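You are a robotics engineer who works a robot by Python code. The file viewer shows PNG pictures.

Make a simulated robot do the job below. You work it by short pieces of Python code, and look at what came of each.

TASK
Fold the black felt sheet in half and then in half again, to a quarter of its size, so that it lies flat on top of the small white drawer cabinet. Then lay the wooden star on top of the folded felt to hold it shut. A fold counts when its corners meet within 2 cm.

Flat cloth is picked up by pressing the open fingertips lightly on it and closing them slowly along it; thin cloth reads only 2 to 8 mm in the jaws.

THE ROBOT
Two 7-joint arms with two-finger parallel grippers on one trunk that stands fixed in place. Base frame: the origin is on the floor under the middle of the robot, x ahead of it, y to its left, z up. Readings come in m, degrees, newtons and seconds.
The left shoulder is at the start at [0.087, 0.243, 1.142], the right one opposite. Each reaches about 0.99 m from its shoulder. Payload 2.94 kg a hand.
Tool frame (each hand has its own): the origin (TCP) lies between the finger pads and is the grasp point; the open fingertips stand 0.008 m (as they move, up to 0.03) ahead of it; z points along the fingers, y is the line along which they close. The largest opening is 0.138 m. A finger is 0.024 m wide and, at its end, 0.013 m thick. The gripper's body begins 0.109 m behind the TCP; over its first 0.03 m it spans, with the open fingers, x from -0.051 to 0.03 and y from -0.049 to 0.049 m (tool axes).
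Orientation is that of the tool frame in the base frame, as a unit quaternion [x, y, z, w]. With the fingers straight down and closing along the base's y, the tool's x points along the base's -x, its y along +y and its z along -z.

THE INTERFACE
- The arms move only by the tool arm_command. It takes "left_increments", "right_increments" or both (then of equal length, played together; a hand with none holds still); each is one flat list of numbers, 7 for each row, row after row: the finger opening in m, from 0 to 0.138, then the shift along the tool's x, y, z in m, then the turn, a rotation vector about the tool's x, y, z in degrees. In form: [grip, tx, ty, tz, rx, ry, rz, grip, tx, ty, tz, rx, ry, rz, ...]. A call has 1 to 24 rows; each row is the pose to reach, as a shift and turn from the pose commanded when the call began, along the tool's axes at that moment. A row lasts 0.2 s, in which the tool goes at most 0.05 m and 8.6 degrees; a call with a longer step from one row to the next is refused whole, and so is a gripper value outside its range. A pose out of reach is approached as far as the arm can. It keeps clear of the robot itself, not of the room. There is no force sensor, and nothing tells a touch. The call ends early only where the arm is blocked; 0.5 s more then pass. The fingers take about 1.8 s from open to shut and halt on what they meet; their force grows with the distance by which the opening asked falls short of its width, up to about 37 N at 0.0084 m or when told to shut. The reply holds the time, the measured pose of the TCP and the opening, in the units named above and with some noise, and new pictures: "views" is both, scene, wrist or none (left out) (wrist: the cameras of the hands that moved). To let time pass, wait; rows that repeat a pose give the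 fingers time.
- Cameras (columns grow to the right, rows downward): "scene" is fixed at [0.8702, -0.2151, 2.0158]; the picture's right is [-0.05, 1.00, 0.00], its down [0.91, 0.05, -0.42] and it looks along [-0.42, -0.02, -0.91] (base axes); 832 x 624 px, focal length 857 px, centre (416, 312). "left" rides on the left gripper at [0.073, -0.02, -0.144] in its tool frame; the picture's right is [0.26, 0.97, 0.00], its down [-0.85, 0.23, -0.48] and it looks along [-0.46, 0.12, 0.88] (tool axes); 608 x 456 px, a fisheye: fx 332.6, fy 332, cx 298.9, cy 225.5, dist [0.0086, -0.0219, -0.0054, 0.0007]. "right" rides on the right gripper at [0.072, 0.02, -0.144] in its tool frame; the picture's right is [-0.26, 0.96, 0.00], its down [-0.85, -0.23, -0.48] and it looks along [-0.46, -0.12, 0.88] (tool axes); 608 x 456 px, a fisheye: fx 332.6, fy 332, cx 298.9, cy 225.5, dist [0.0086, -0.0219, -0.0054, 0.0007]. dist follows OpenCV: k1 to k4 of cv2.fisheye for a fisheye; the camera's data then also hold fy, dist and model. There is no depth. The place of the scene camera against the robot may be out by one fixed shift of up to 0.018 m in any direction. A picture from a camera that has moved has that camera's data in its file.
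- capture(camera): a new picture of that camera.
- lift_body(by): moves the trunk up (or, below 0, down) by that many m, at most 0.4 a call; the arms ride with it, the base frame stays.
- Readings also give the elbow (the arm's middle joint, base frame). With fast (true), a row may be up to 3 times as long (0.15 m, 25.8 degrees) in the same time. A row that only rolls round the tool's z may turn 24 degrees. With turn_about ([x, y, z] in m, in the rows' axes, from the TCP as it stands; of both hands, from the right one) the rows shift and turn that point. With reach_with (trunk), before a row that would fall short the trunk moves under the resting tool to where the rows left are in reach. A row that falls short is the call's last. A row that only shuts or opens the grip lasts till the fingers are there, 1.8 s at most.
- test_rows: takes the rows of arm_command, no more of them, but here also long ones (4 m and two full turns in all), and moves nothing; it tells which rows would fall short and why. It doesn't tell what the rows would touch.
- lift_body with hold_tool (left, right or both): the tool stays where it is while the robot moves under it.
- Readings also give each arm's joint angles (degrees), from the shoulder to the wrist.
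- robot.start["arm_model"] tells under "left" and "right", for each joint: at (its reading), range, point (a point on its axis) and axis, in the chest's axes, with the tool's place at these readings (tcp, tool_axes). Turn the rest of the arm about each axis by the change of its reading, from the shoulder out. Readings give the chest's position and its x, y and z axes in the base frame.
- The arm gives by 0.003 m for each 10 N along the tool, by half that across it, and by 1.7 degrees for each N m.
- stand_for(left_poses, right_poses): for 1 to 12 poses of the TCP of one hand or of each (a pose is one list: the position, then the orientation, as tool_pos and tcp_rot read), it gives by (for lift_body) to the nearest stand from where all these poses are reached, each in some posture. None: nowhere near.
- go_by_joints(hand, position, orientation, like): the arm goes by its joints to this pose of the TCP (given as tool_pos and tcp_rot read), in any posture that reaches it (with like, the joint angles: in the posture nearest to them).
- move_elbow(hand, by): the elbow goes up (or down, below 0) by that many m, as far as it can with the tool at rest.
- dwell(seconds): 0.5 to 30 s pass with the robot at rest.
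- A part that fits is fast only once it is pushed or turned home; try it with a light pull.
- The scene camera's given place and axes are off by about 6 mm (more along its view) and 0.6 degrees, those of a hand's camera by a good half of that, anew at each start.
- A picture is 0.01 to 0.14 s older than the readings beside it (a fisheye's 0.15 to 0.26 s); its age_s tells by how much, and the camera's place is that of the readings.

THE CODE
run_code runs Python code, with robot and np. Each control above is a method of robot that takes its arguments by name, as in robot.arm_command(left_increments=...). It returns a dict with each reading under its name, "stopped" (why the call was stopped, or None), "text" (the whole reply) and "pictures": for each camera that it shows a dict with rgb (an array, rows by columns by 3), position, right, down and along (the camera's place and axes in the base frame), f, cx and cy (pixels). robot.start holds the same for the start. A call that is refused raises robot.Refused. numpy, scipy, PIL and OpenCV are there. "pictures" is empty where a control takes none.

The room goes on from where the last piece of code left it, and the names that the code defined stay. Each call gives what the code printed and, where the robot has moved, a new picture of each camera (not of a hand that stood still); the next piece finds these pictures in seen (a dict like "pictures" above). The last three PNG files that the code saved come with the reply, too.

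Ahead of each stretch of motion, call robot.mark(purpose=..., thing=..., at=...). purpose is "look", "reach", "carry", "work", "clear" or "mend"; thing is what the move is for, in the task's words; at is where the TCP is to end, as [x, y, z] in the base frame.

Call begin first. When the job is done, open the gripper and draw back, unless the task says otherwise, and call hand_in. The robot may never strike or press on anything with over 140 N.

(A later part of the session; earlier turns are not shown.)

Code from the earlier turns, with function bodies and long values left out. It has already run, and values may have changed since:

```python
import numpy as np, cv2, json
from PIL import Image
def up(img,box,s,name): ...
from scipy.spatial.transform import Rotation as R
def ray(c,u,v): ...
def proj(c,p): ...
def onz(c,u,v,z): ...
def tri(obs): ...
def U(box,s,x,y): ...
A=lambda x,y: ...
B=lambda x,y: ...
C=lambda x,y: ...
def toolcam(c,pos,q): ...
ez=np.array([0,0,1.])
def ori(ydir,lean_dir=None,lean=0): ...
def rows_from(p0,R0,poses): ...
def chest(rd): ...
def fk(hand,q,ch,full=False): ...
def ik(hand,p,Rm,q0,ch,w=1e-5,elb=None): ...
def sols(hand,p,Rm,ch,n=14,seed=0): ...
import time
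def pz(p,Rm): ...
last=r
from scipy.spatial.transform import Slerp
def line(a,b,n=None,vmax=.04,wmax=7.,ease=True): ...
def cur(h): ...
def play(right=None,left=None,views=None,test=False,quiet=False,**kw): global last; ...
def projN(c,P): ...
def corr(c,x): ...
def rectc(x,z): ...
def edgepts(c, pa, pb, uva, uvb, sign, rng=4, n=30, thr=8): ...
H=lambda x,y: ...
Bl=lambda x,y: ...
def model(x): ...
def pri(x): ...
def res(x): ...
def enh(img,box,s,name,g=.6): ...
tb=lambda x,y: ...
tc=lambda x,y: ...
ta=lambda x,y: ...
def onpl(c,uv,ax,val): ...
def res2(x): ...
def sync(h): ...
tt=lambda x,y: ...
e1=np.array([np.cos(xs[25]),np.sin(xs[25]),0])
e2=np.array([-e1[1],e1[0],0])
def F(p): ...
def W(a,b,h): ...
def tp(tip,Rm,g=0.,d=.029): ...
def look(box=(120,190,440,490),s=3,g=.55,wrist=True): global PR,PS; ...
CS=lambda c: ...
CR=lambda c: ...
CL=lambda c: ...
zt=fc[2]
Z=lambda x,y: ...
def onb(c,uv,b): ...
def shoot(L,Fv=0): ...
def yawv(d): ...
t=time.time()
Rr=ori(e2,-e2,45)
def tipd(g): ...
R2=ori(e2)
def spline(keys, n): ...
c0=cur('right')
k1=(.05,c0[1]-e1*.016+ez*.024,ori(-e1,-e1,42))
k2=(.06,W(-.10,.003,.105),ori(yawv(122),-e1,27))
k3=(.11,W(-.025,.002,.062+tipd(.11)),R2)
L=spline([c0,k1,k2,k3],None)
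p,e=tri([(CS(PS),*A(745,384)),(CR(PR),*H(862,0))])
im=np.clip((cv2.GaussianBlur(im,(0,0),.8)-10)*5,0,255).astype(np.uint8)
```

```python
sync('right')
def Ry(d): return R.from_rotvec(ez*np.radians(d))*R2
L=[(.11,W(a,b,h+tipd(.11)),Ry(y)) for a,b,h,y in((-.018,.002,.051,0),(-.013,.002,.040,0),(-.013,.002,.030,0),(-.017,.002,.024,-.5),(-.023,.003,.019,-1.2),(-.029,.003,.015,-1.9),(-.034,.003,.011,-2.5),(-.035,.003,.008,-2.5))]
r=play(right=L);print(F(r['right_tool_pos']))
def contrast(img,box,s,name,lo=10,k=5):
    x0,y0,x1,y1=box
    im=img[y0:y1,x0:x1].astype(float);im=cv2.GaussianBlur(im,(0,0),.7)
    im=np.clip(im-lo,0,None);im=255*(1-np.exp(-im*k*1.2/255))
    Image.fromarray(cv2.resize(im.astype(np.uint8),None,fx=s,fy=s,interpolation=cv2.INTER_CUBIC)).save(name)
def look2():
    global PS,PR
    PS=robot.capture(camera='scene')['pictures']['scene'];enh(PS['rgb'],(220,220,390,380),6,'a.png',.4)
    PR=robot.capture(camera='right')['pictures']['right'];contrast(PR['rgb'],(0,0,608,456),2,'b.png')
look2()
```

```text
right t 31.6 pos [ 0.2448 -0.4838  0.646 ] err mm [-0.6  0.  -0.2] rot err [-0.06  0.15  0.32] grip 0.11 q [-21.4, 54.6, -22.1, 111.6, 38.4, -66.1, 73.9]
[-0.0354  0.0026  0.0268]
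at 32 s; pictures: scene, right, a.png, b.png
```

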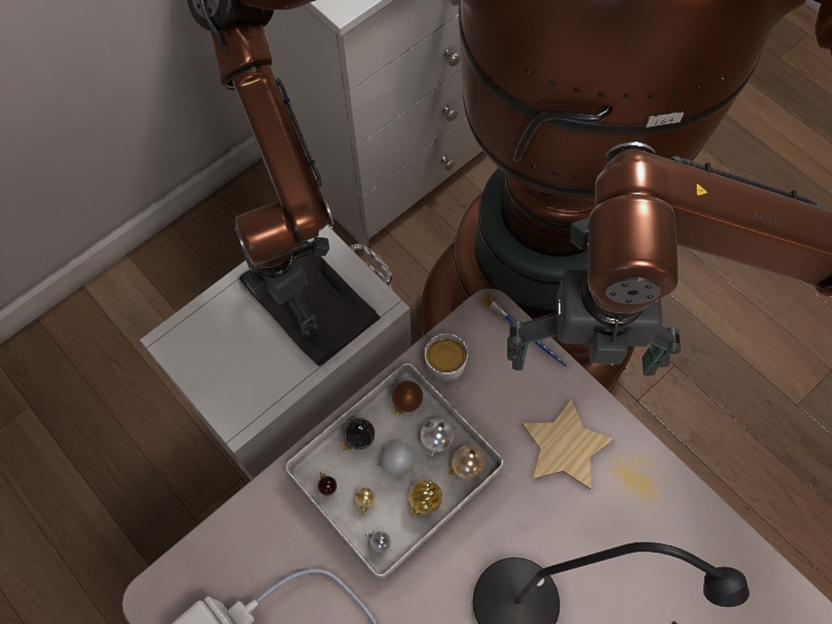

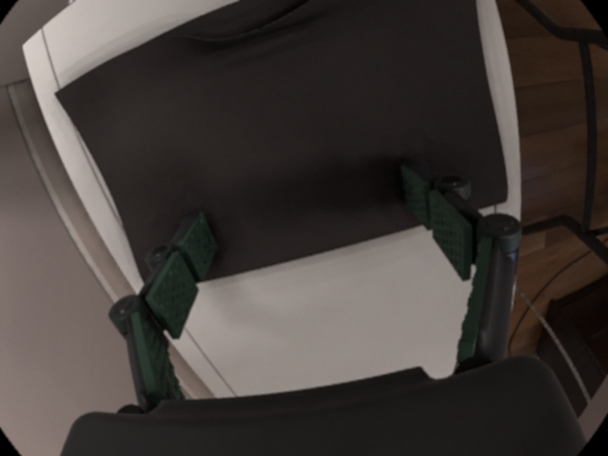

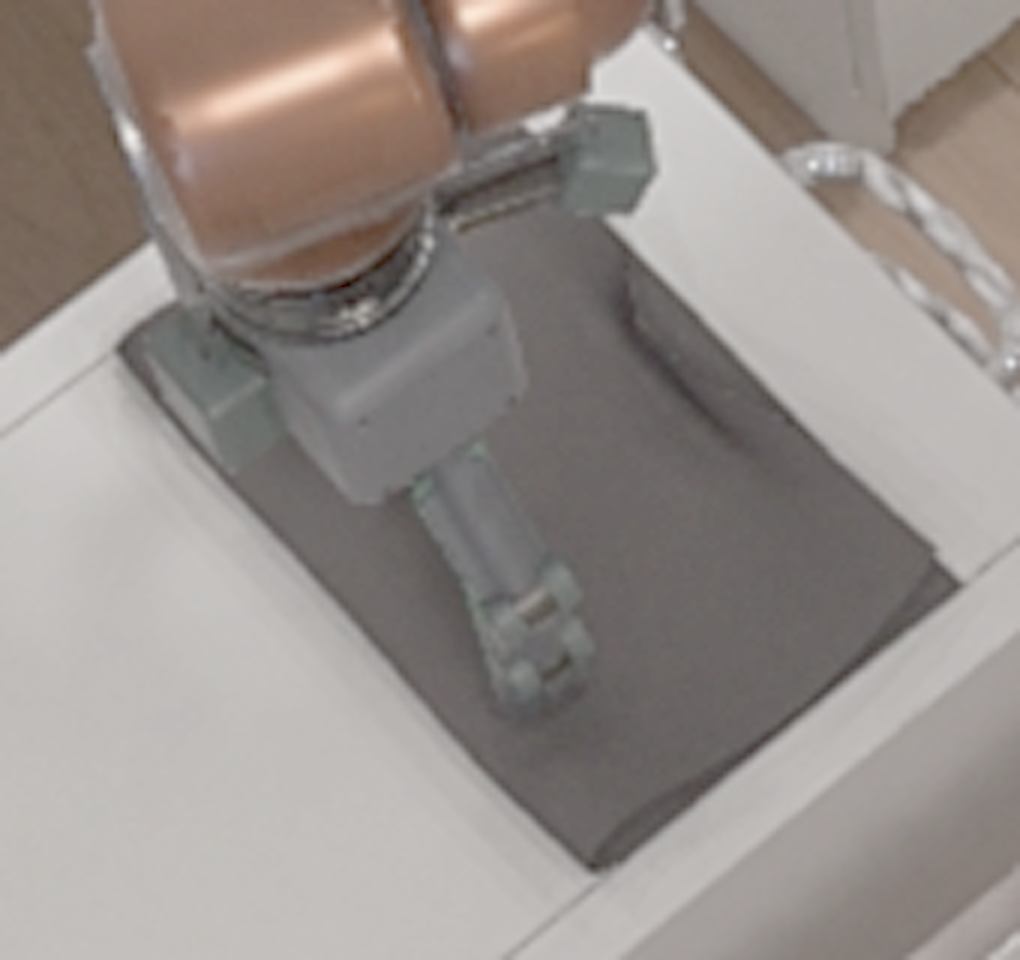

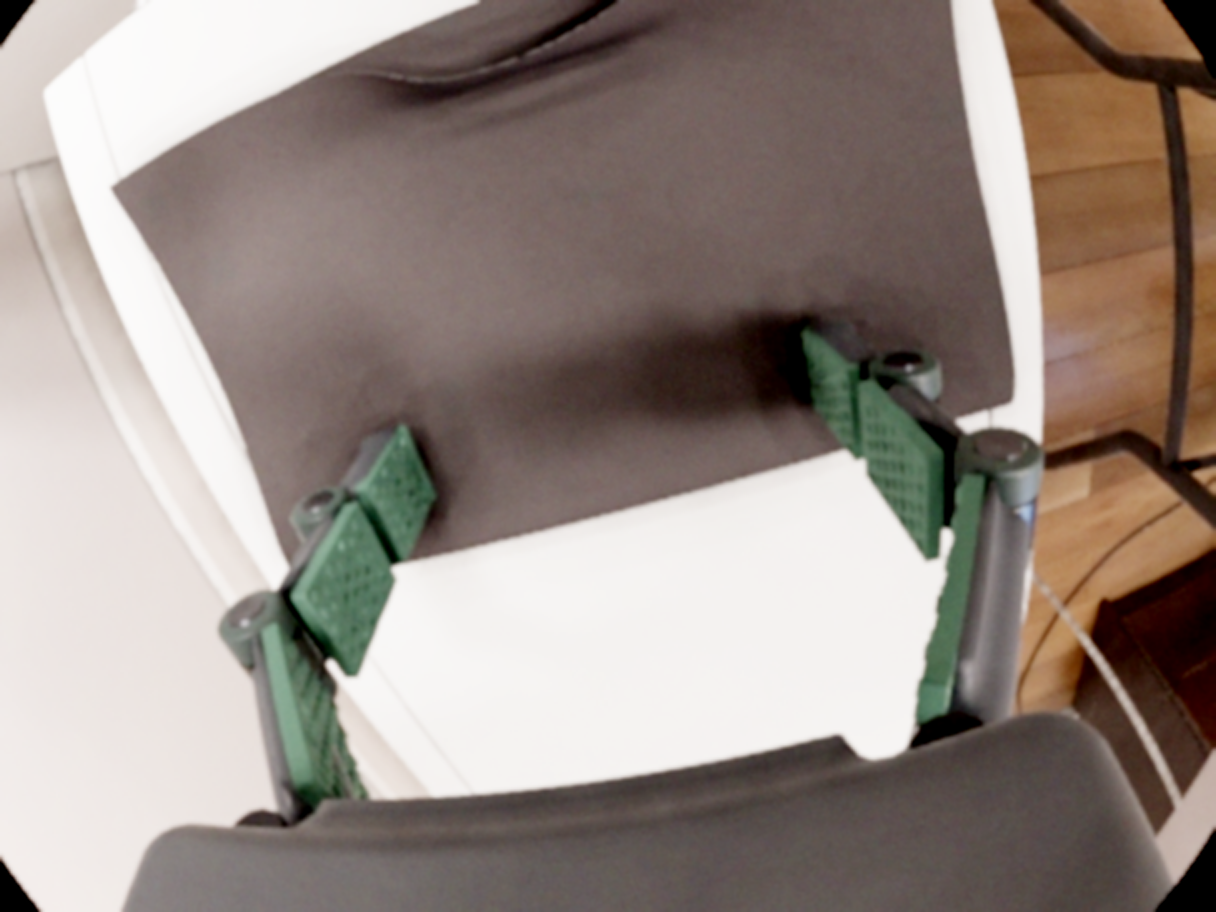

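```python
for h in(.005,.012,.02): print('top R',F(onz(CR(PR),*H(112,186),zt+h)),'top L',F(onz(CS(PS),*Z(936,548),zt+h)))
print('near L',F(onz(CS(PS),*Z(963,584),zt+.002)))
PSd,PRd=PS,PR
L=[(.11,W(a,b,h+tipd(.11)),Ry(y)) for a,b,h,y in((-.035,.003,.016,-2.5),(-.034,.003,.028,-2.5),(-.030,.003,.042,-2))]
r=play(right=L);print(F(r['right_tool_pos']))
look2()
```

```text
top R [-0.1503 -0.1164  0.005 ] top L [-0.1483  0.1037  0.005 ]
top R [-0.1485 -0.1105  0.012 ] top L [-0.1465  0.1064  0.012 ]
top R [-0.1464 -0.1037  0.02  ] top L [-0.1444  0.1095  0.02  ]
near L [-0.1473  0.117   0.002 ]
right t 32.5 pos [ 0.2479 -0.4874  0.681 ] err mm [-1.  -0.   0.8] rot err [-0.1   0.05 -0.18] grip 0.11 q [-23.1, 57.7, -19.0, 116.6, 40.9, -68.7, 75.0]
[-0.0307  0.0022  0.0618]
at 33 s; pictures: scene, right, a.png, b.png
```

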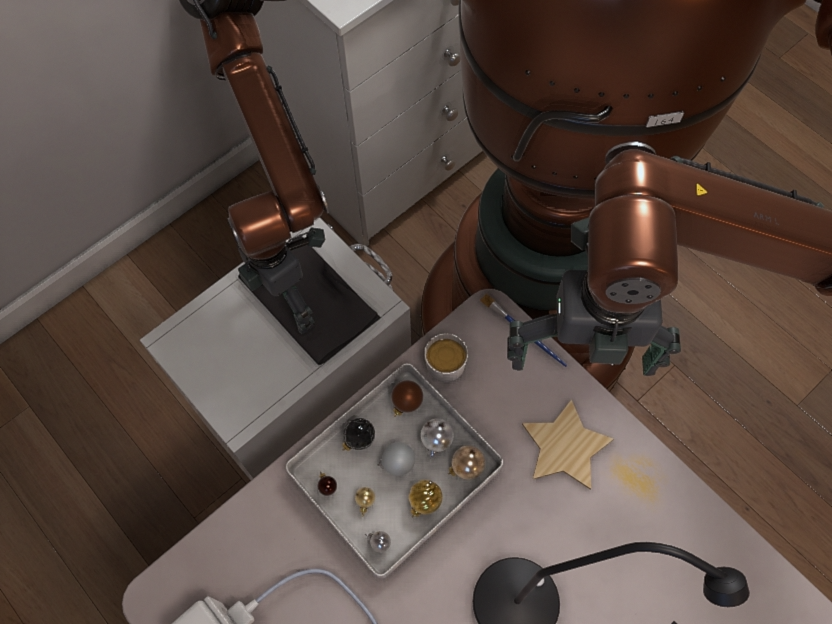

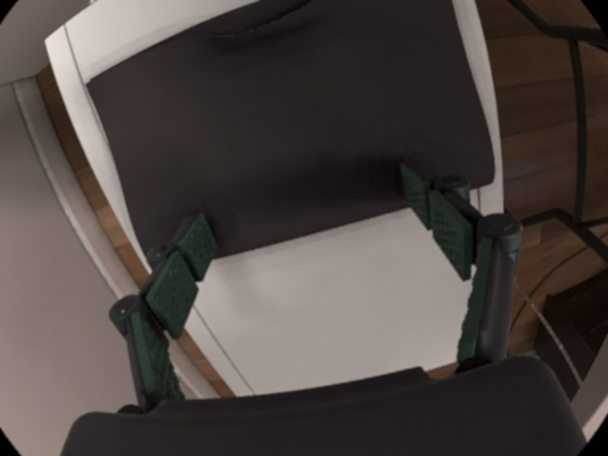

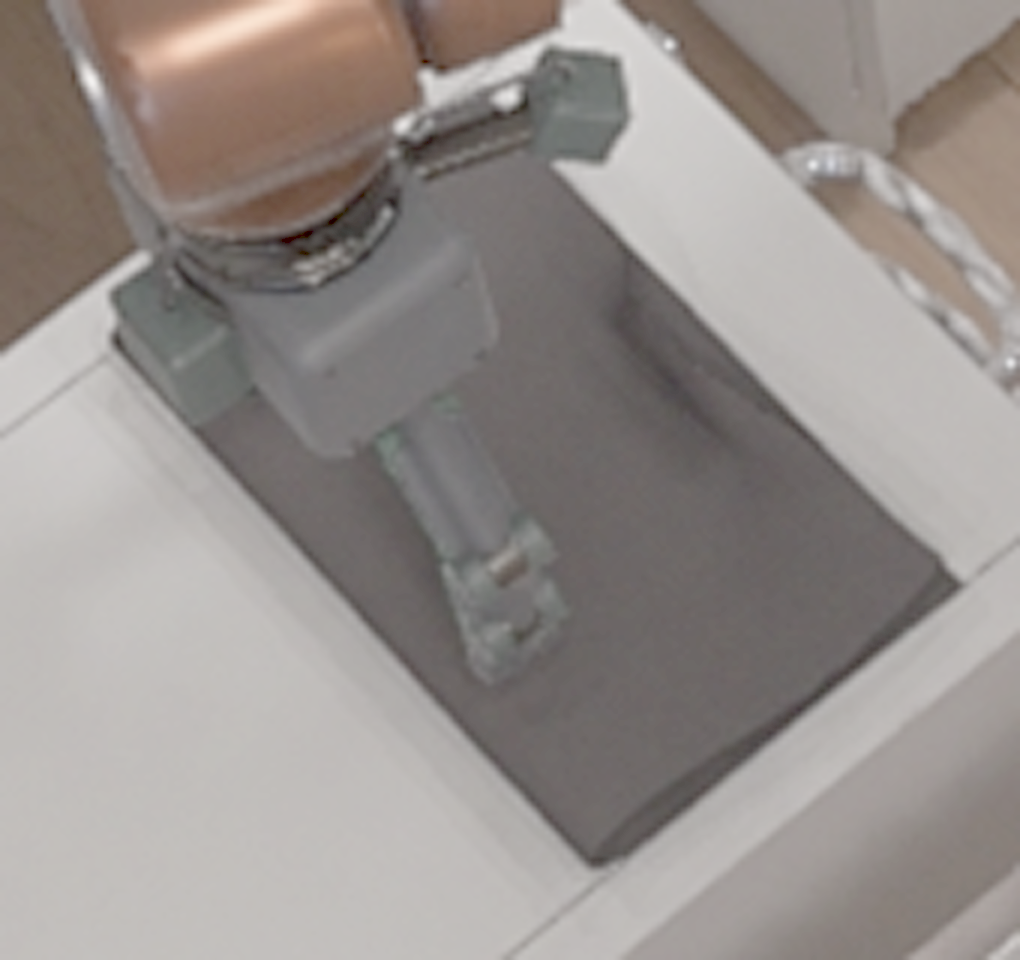

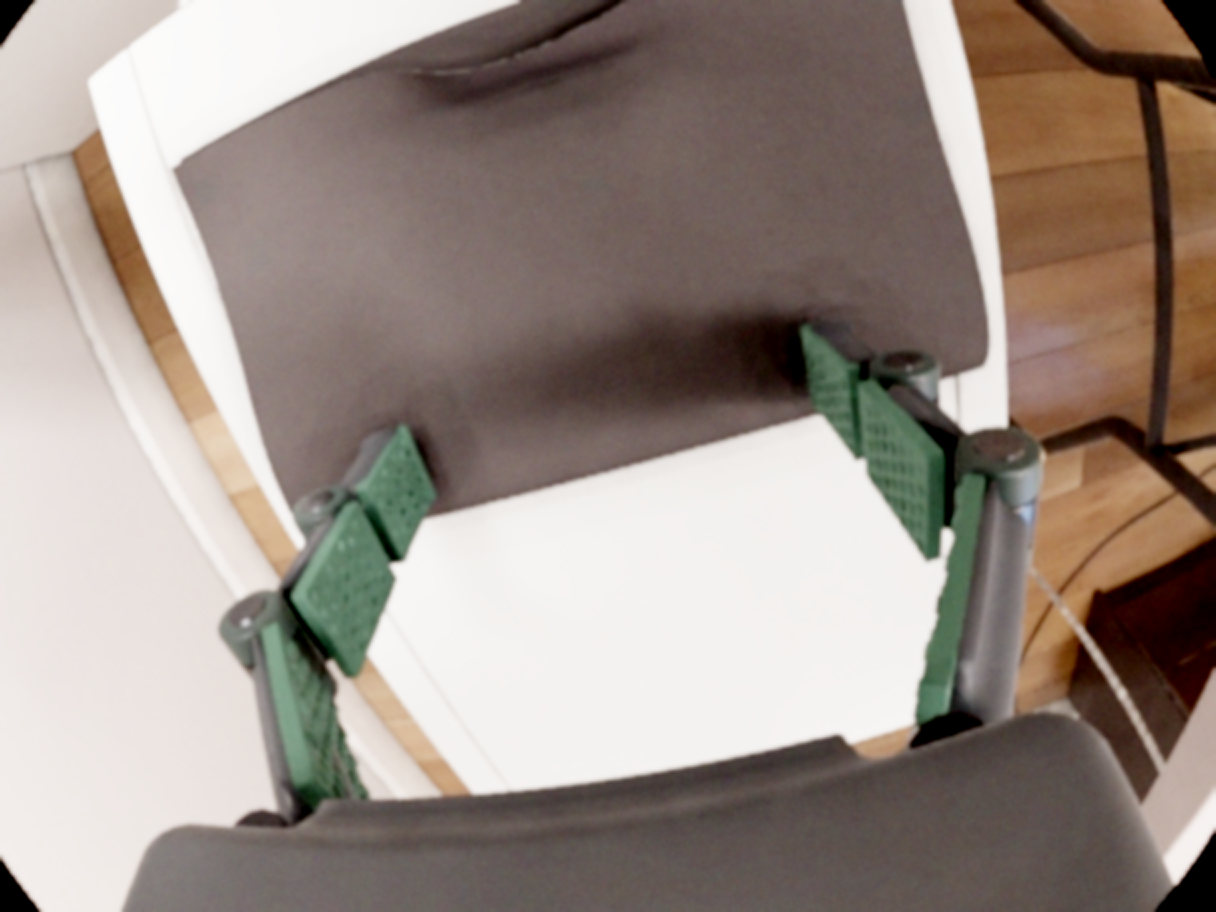

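```python
PSe,PRe=PS,PR
for uv in[(594,868),(597,850),(612,822),(650,790),(710,755),(770,722),(850,650),(938,560)]: print('L',onb(CS(PS),Z(*uv),.114))
for uv in[(985,362),(988,330),(978,270),(960,200),(935,120),(905,10)]: print('Lw',onb(CR(PR),H(*uv),.114))
for h in(.01,.02): print(h,'fold',F(onz(CS(PS),*Z(110,340),zt+h)),F(onz(CS(PS),*Z(350,610),zt+h)),F(onz(CS(PS),*Z(594,868),zt+h)),F(onz(CR(PR),*H(620,467),zt+h)))
print('R corners',F(onz(CR(PR),*H(182,160),zt+.002)),F(onz(CR(PR),*H(174,169),zt+.005)))
# stereo of the left edge's crest: match the scene curve against the wrist curve
from scipy.interpolate import interp1d
def curve(pts,f,n=80):
    pts=np.array([f(*p) for p in pts]);t=np.r_[0,np.cumsum(np.linalg.norm(np.diff(pts,axis=0),axis=1))]
    return interp1d(t,pts,axis=0,kind='quadratic')(np.linspace(0,t[-1],n))
cw=curve([(985,362),(988,330),(978,270),(960,200),(935,120),(905,10)],H)
for uv in[(612,822),(650,790),(710,755),(770,722)]:
    best=min((tri([(CS(PS),*Z(*uv)),(CR(PR),*w)]) for w in cw),key=lambda t:t[1][0]);print(F(best[0]),best[1][0])
```

```text
L [-0.0072  0.114   0.0033]
L [-0.0098  0.114   0.0133]
L [-0.0169  0.114   0.0234]
L [-0.0312  0.114   0.0243]
L [-0.0528  0.114   0.0158]
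L [-0.0747  0.114   0.0058]
L [-0.1062  0.114   0.0106]
L [-0.1415  0.114   0.023 ]
Lw [-0.0142  0.114   0.0383]
Lw [-0.0257  0.114   0.0415]
Lw [-0.043   0.114   0.0383]
Lw [-0.0626  0.114   0.0326]
Lw [-0.0855  0.114   0.0257]
Lw [-0.1186  0.114   0.0237]
0.01 fold [-0.0055 -0.1168  0.01  ] [-0.0042  0.0038  0.01  ] [-0.0061  0.1165  0.01  ] [ 0.0036 -0.0045  0.01  ]
0.02 fold [-0.0039 -0.1113  0.02  ] [-0.0026  0.0084  0.02  ] [-0.0045  0.1203  0.02  ] [-0.0019 -0.0031  0.02  ]
R corners [-0.1488 -0.1138  0.002 ] [-0.1468 -0.1163  0.005 ]
[-0.0155  0.1178  0.0329] 0.00031302020552446963
[-0.0295  0.1178  0.0342] 0.00010542714428121103
[-0.0504  0.1184  0.0274] 0.0001149939812499504
[-0.072  0.119  0.019] 0.00014693476290023784
at 33 s; pictures: none, as the robot has not moved
```

```python
robot.mark(purpose='work',thing='black felt sheet',at=[float(v) for v in W(-.009,.003,.004+tipd(.11))])
L=[(.11,W(a,.003,h+tipd(.11)),Ry(y)) for a,h,y in((-.02,.043,-1),(-.013,.037,0),(-.012,.027,0),(-.011,.018,0),(-.010,.011,0),(-.009,.006,0),(-.009,.004,0),(-.009,.004,0))]
r=play(right=L);print(F(r['right_tool_pos']))
look2()
```

```text
right t 34.5 pos [ 0.2643 -0.5026  0.6427] err mm [ 0.6 -0.3  0.5] rot err [-0.11  0.04  0.03] grip 0.11 q [-18.4, 55.3, -22.1, 107.7, 41.4, -65.4, 69.4]
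[-0.0084  0.0032  0.0235]
at 35 s; pictures: scene, right, a.png, b.png
```

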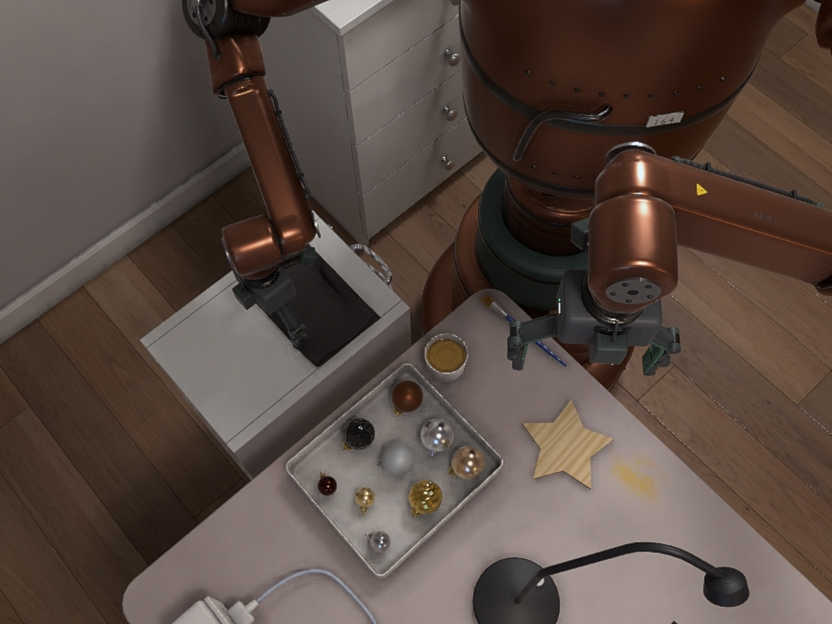

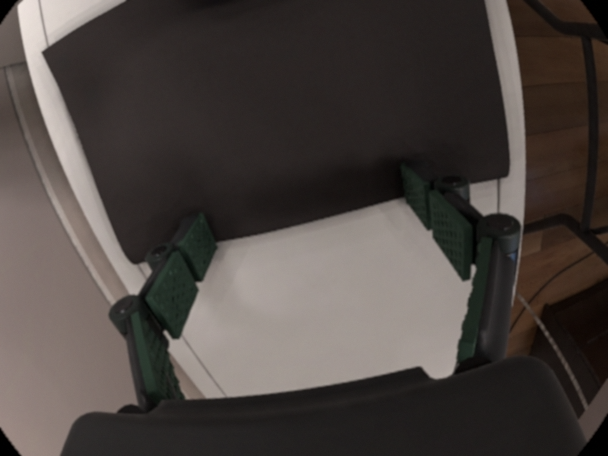

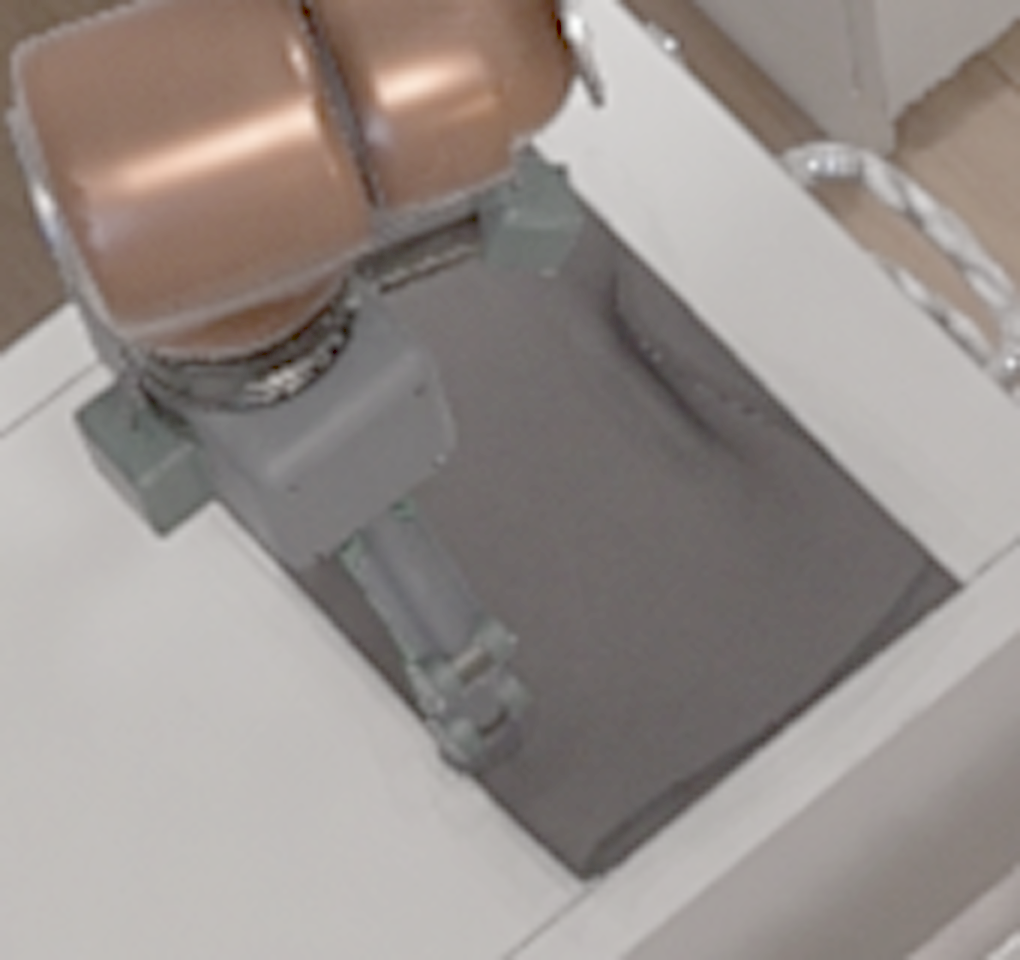

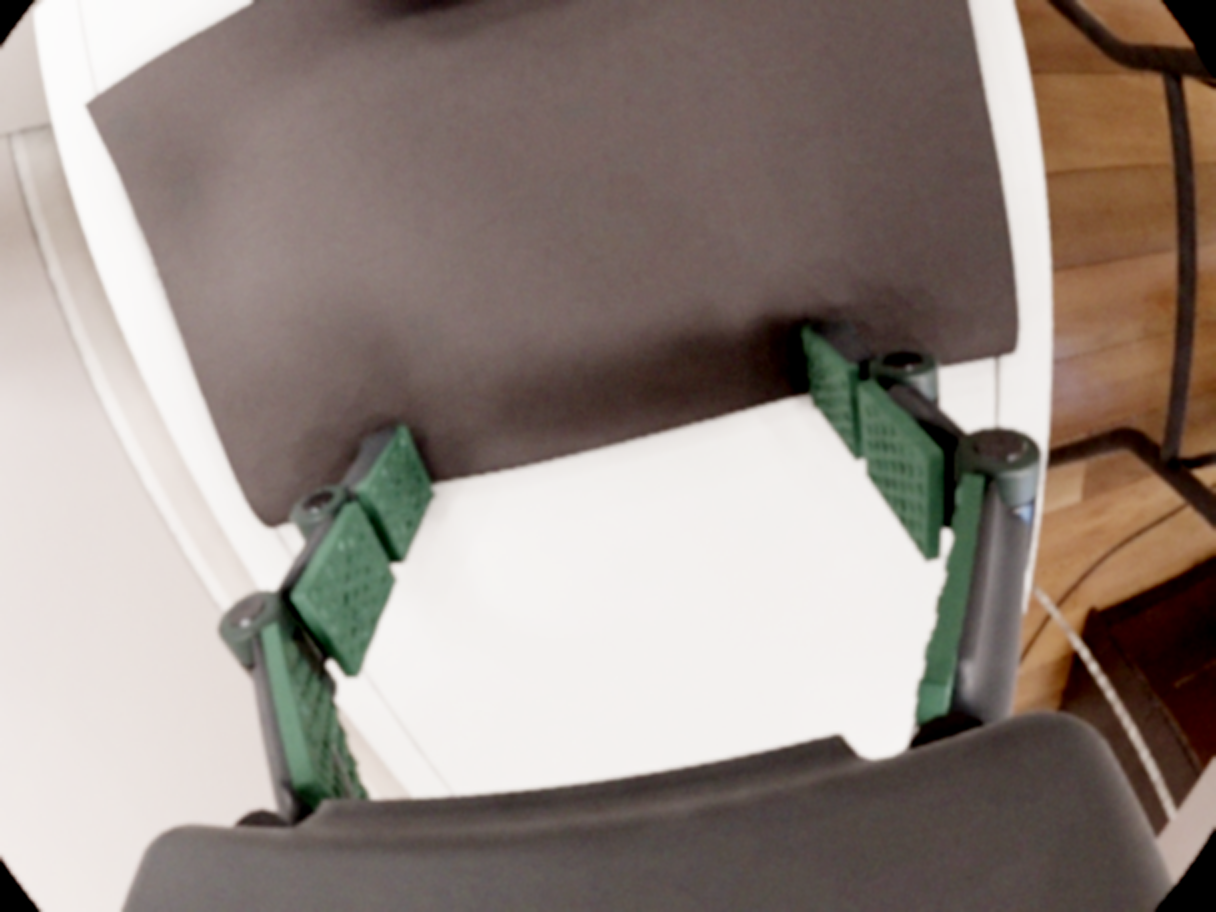

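```python
L=[(g,W(-.009,.003,h+tipd(g)),R2) for g,h in((.11,.012),(.11,.026),(.095,.036),(.078,.04),(.06,.04),(.046,.04))]
r=play(right=L);print(F(r['right_tool_pos']))
look2()
```

```text
right t 36.1 pos [ 0.2638 -0.5025  0.6892] err mm [ 0.1 -0.2  0.3] rot err [-0.34 -0.23  0.18] grip 0.0463 q [-21.4, 60.1, -18.6, 115.4, 44.0, -68.0, 72.2]
[-0.0088  0.0029  0.07  ]
at 36 s; pictures: scene, right, a.png, b.png
```

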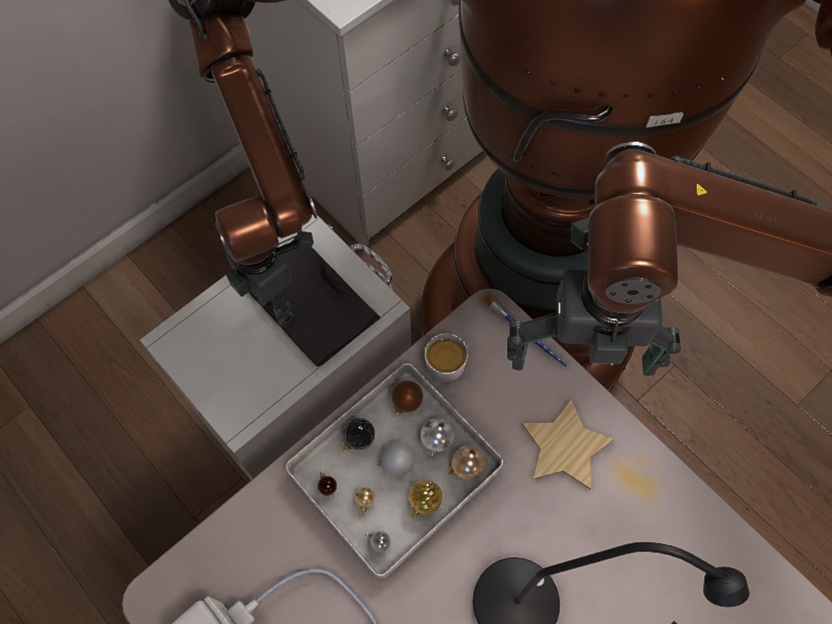

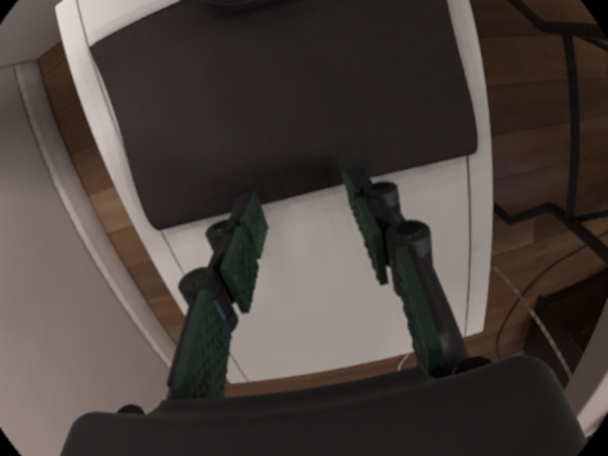

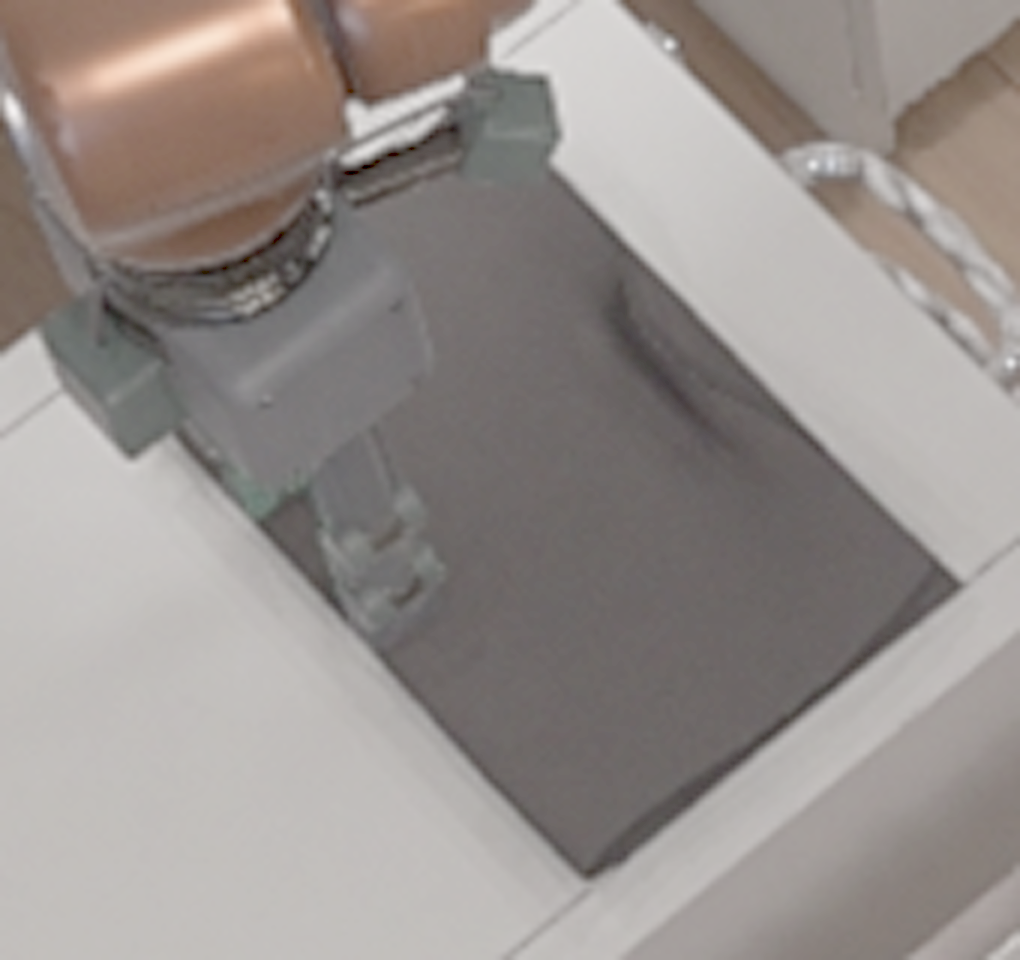

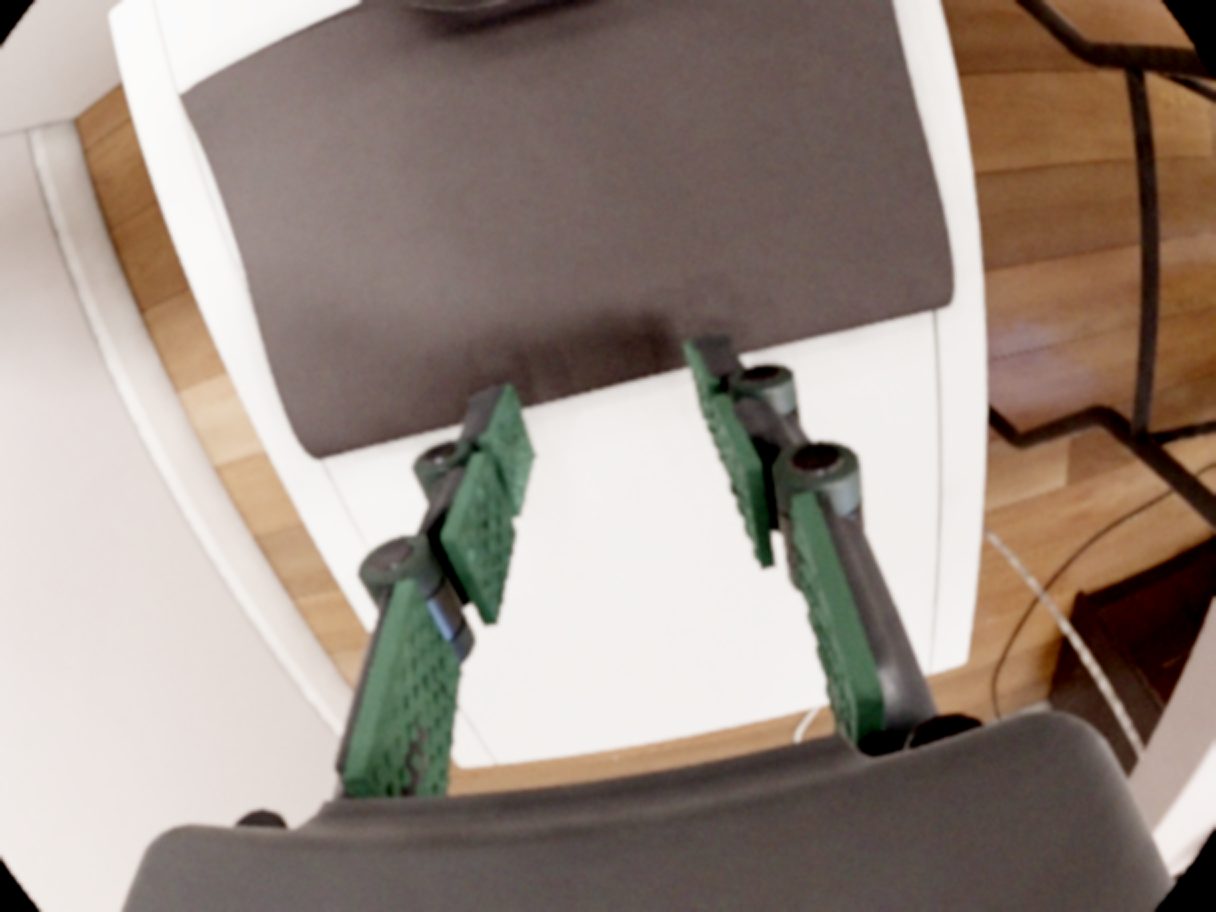

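```python
PSf,PRf=PS,PR
cw=curve([(950,303),(953,275),(946,225),(928,150),(908,70),(893,0)],H)
for uv in[(600,850),(622,820),(660,787),(710,755),(770,720)]:
    best=min((tri([(CS(PS),*Z(*uv)),(CR(PR),*w)]) for w in cw),key=lambda t:t[1][0]);print(F(best[0]),best[1][0],onb(CS(PS),Z(*uv),.118))
print('bottom L edge',[F(onz(CS(PS),*Z(*uv),zt+.002)) for uv in[(590,880),(680,812),(780,732),(880,652),(963,584)]])
print('top L',[F(onz(CS(PS),*Z(936,562),zt+h)) for h in(.005,.012,.02)])
print('R edge',[F(onz(CR(PR),*H(*uv),zt+.003)) for uv in[(180,96),(215,180),(245,265)]])
```

```text
[-0.0096  0.1172  0.0199] 0.00026720060431721567 [-0.009   0.118   0.0223]
[-0.0192  0.116   0.0248] 6.441967838811709e-05 [-0.0183  0.118   0.0301]
[-0.0342  0.1153  0.0242] 0.00022045403130314042 [-0.0326  0.118   0.0315]
[-0.052   0.1154  0.0196] 5.686496218922937e-05 [-0.0508  0.118   0.0263]
[-0.0735  0.1163  0.0133] 1.0498068501920965e-05 [-0.0726  0.118   0.0177]
bottom L edge [array([-0.0042,  0.1156,  0.002 ]), array([-0.0374,  0.1168,  0.002 ]), array([-0.0756,  0.117 ,  0.002 ]), array([-0.1144,  0.1172,  0.002 ]), array([-0.1473,  0.117 ,  0.002 ])]
top L [array([-0.1453,  0.1072,  0.005 ]), array([-0.1434,  0.1099,  0.012 ]), array([-0.1414,  0.113 ,  0.02  ])]
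R edge [array([-0.1455, -0.1142,  0.003 ]), array([-0.11  , -0.1105,  0.003 ]), array([-0.077 , -0.1107,  0.003 ])]
at 36 s; pictures: none, as the robot has not moved
```

```python
G2=.046;d2=tipd(G2)
robot.mark(purpose='work',thing='black felt sheet',at=[float(v) for v in W(-.009,.003,.003+d2)])
L=[(G2,W(-.009,.003,h+d2),R2) for h in(.028,.016,.008,.0035,.003,.003)]
r=play(right=L);print(F(r['right_tool_pos']))
b2=.117+.004-G2/2
robot.mark(purpose='reach',thing='black felt sheet',at=[float(v) for v in W(-.076,b2,d2)])
L=[(G2,W(a,b,h+d2),R2) for a,b,h in((-.009,.003,.014),(-.011,.006,.032),(-.024,.024,.044),(-.045,.054,.046),(-.064,.081,.043),(-.074,.095,.036),(-.076,b2,.03))]
r=play(right=L);print(F(r['right_tool_pos']))
look2()
```

```text
right t 37.5 pos [ 0.263  -0.5036  0.6523] err mm [-0.7 -1.3  0.4] rot err [-0.04 -0.11  0.18] grip 0.0463 q [-19.1, 56.7, -21.7, 109.5, 41.9, -65.6, 70.2]
[-0.0086  0.0015  0.0331]
right t 39.2 pos [ 0.2853 -0.3888  0.6793] err mm [ 1.3 -1.   0.4] rot err [-0.19 -0.17  0.18] grip 0.0463 q [-13.9, 49.9, -28.6, 120.3, 32.4, -78.5, 82.6]
[-0.0743  0.0982  0.0601]
at 39 s; pictures: scene, right, a.png, b.png
```

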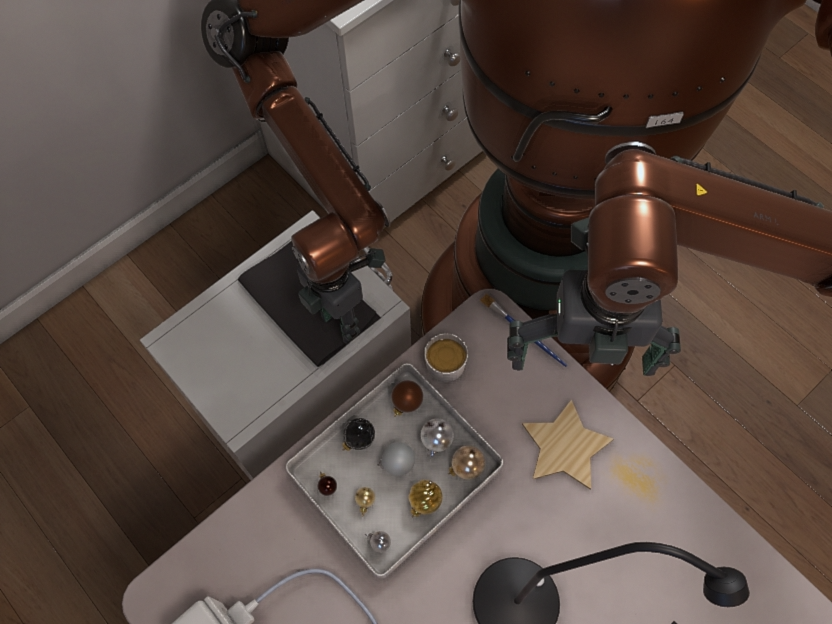

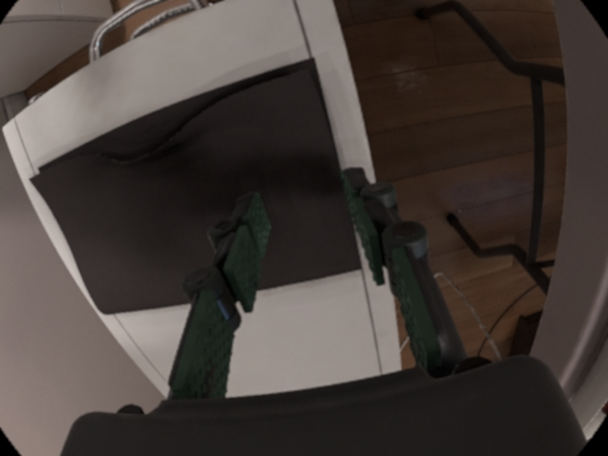

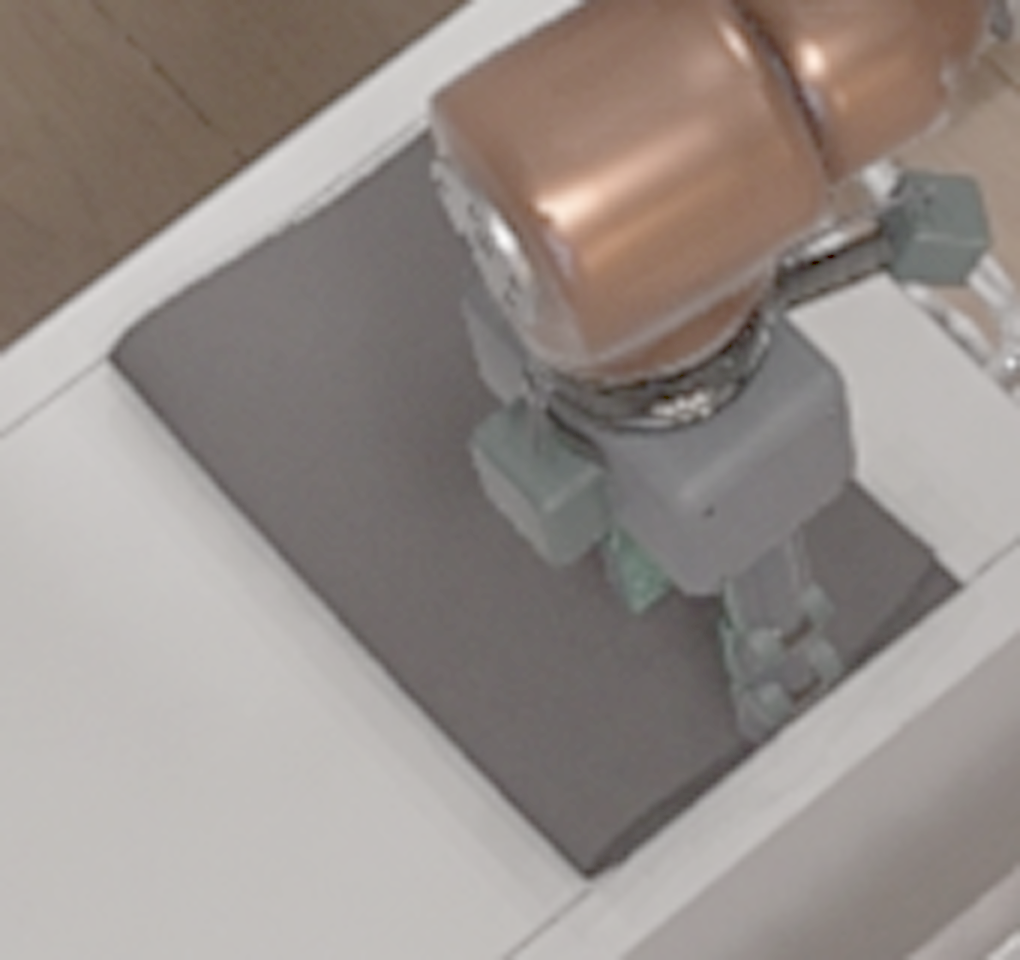

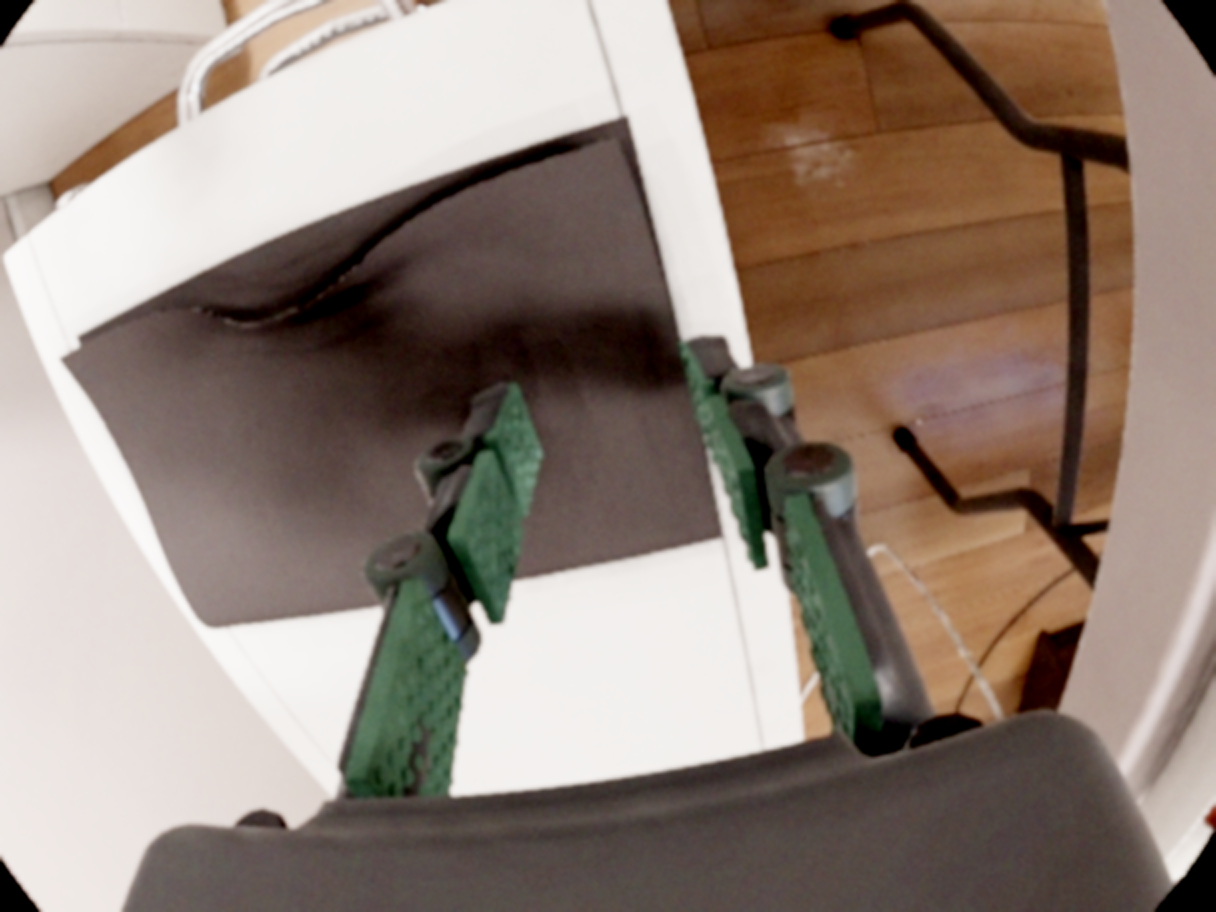

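```python
PSg,PRg=PS,PR
print('bottom edge',[F(onz(CR(PR),*H(*uv),zt+.002)) for uv in[(627,117),(655,230),(680,335),(721,535)]])
p,e=tri([(CS(PS),*Z(934,551)),(CR(PR),*H(618,138))]);print('top L',F(p),e)
print('R',F(onz(CR(PR),*H(78,337),zt+.002)),[F(onz(CR(PR),*H(62,360),zt+h)) for h in(.005,.012)])
print('spine',[F(onz(CS(PS),*Z(*uv),zt+.008)) for uv in[(107,356),(330,615),(590,880)]])
print('cab',F(onz(CR(PR),*H(3,260),zt)),[F(onz(CR(PR),*H(*uv),zt)) for uv in[(700,140),(750,340)]])
arc=[tp(W(-.076,b,h),ori(e2,-e2,ln)) for b,h,ln in((.074,0,0),(.04,.06,10),(0,.07,22),(-.05,.055,38),(-.095,.02,47))]
print(play(right=arc,test=True))
```

```text
bottom edge [array([-0.1502,  0.1215,  0.002 ]), array([-0.1147,  0.1211,  0.002 ]), array([-0.0798,  0.1211,  0.002 ]), array([0.0003, 0.1205, 0.002 ])]
top L [-0.143   0.1154  0.03  ] [np.float64(0.002874005462618464), np.float64(0.002874005462618292)]
R [-0.149  -0.1046  0.002 ] [array([-0.1439, -0.1173,  0.005 ]), array([-0.1441, -0.1091,  0.012 ])]
spine [array([-0.0019, -0.1141,  0.008 ]), array([0.0009, 0.0002, 0.008 ]), array([-0.0032,  0.1179,  0.008 ])]
cab [-0.1987 -0.1382  0.    ] [array([-0.1384,  0.1409,  0.    ]), array([-0.072 ,  0.1432,  0.    ])]
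every row is in reach
at 39 s; pictures: scene
```

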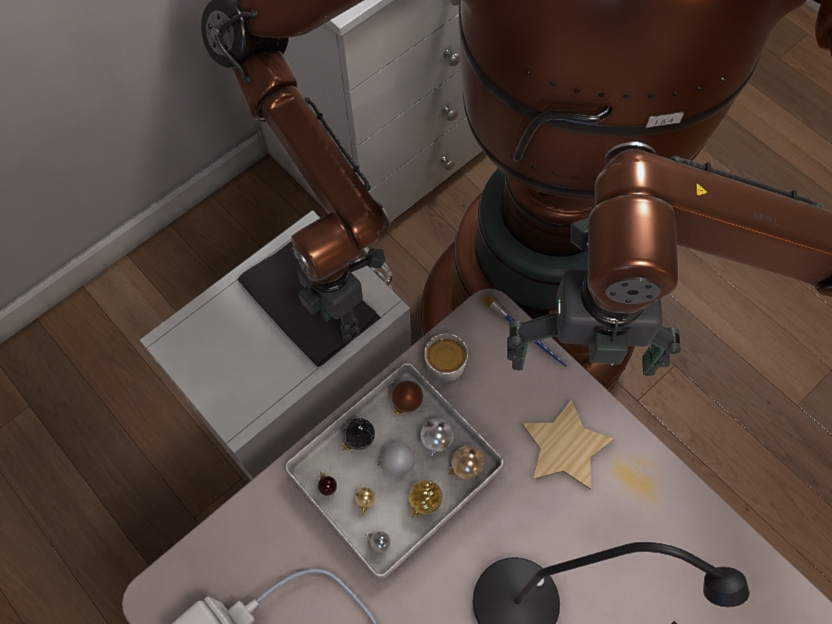

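```python
Rg2=ori(e2,e2,3.)
bm=.121+.004-G2/2
L=[tp(W(-.077,b,h),ori(e2,e2,ln),G2,d2) for b,h,ln in((.1,.024,1),(bm,.014,2.5),(bm,.005,3),(bm,-.0005,3))]
r=play(right=L);print(F(r['right_tool_pos']))
look2()
```

```text
right t 40.4 pos [ 0.2885 -0.3836  0.6515] err mm [ 1.3 -0.4  3.2] rot err [-0.13 -0.07  0.14] grip 0.0463 q [-10.2, 47.3, -32.6, 114.7, 30.5, -79.4, 83.2]
[-0.0758  0.1042  0.0323]
at 40 s; pictures: scene, right, a.png, b.png
```

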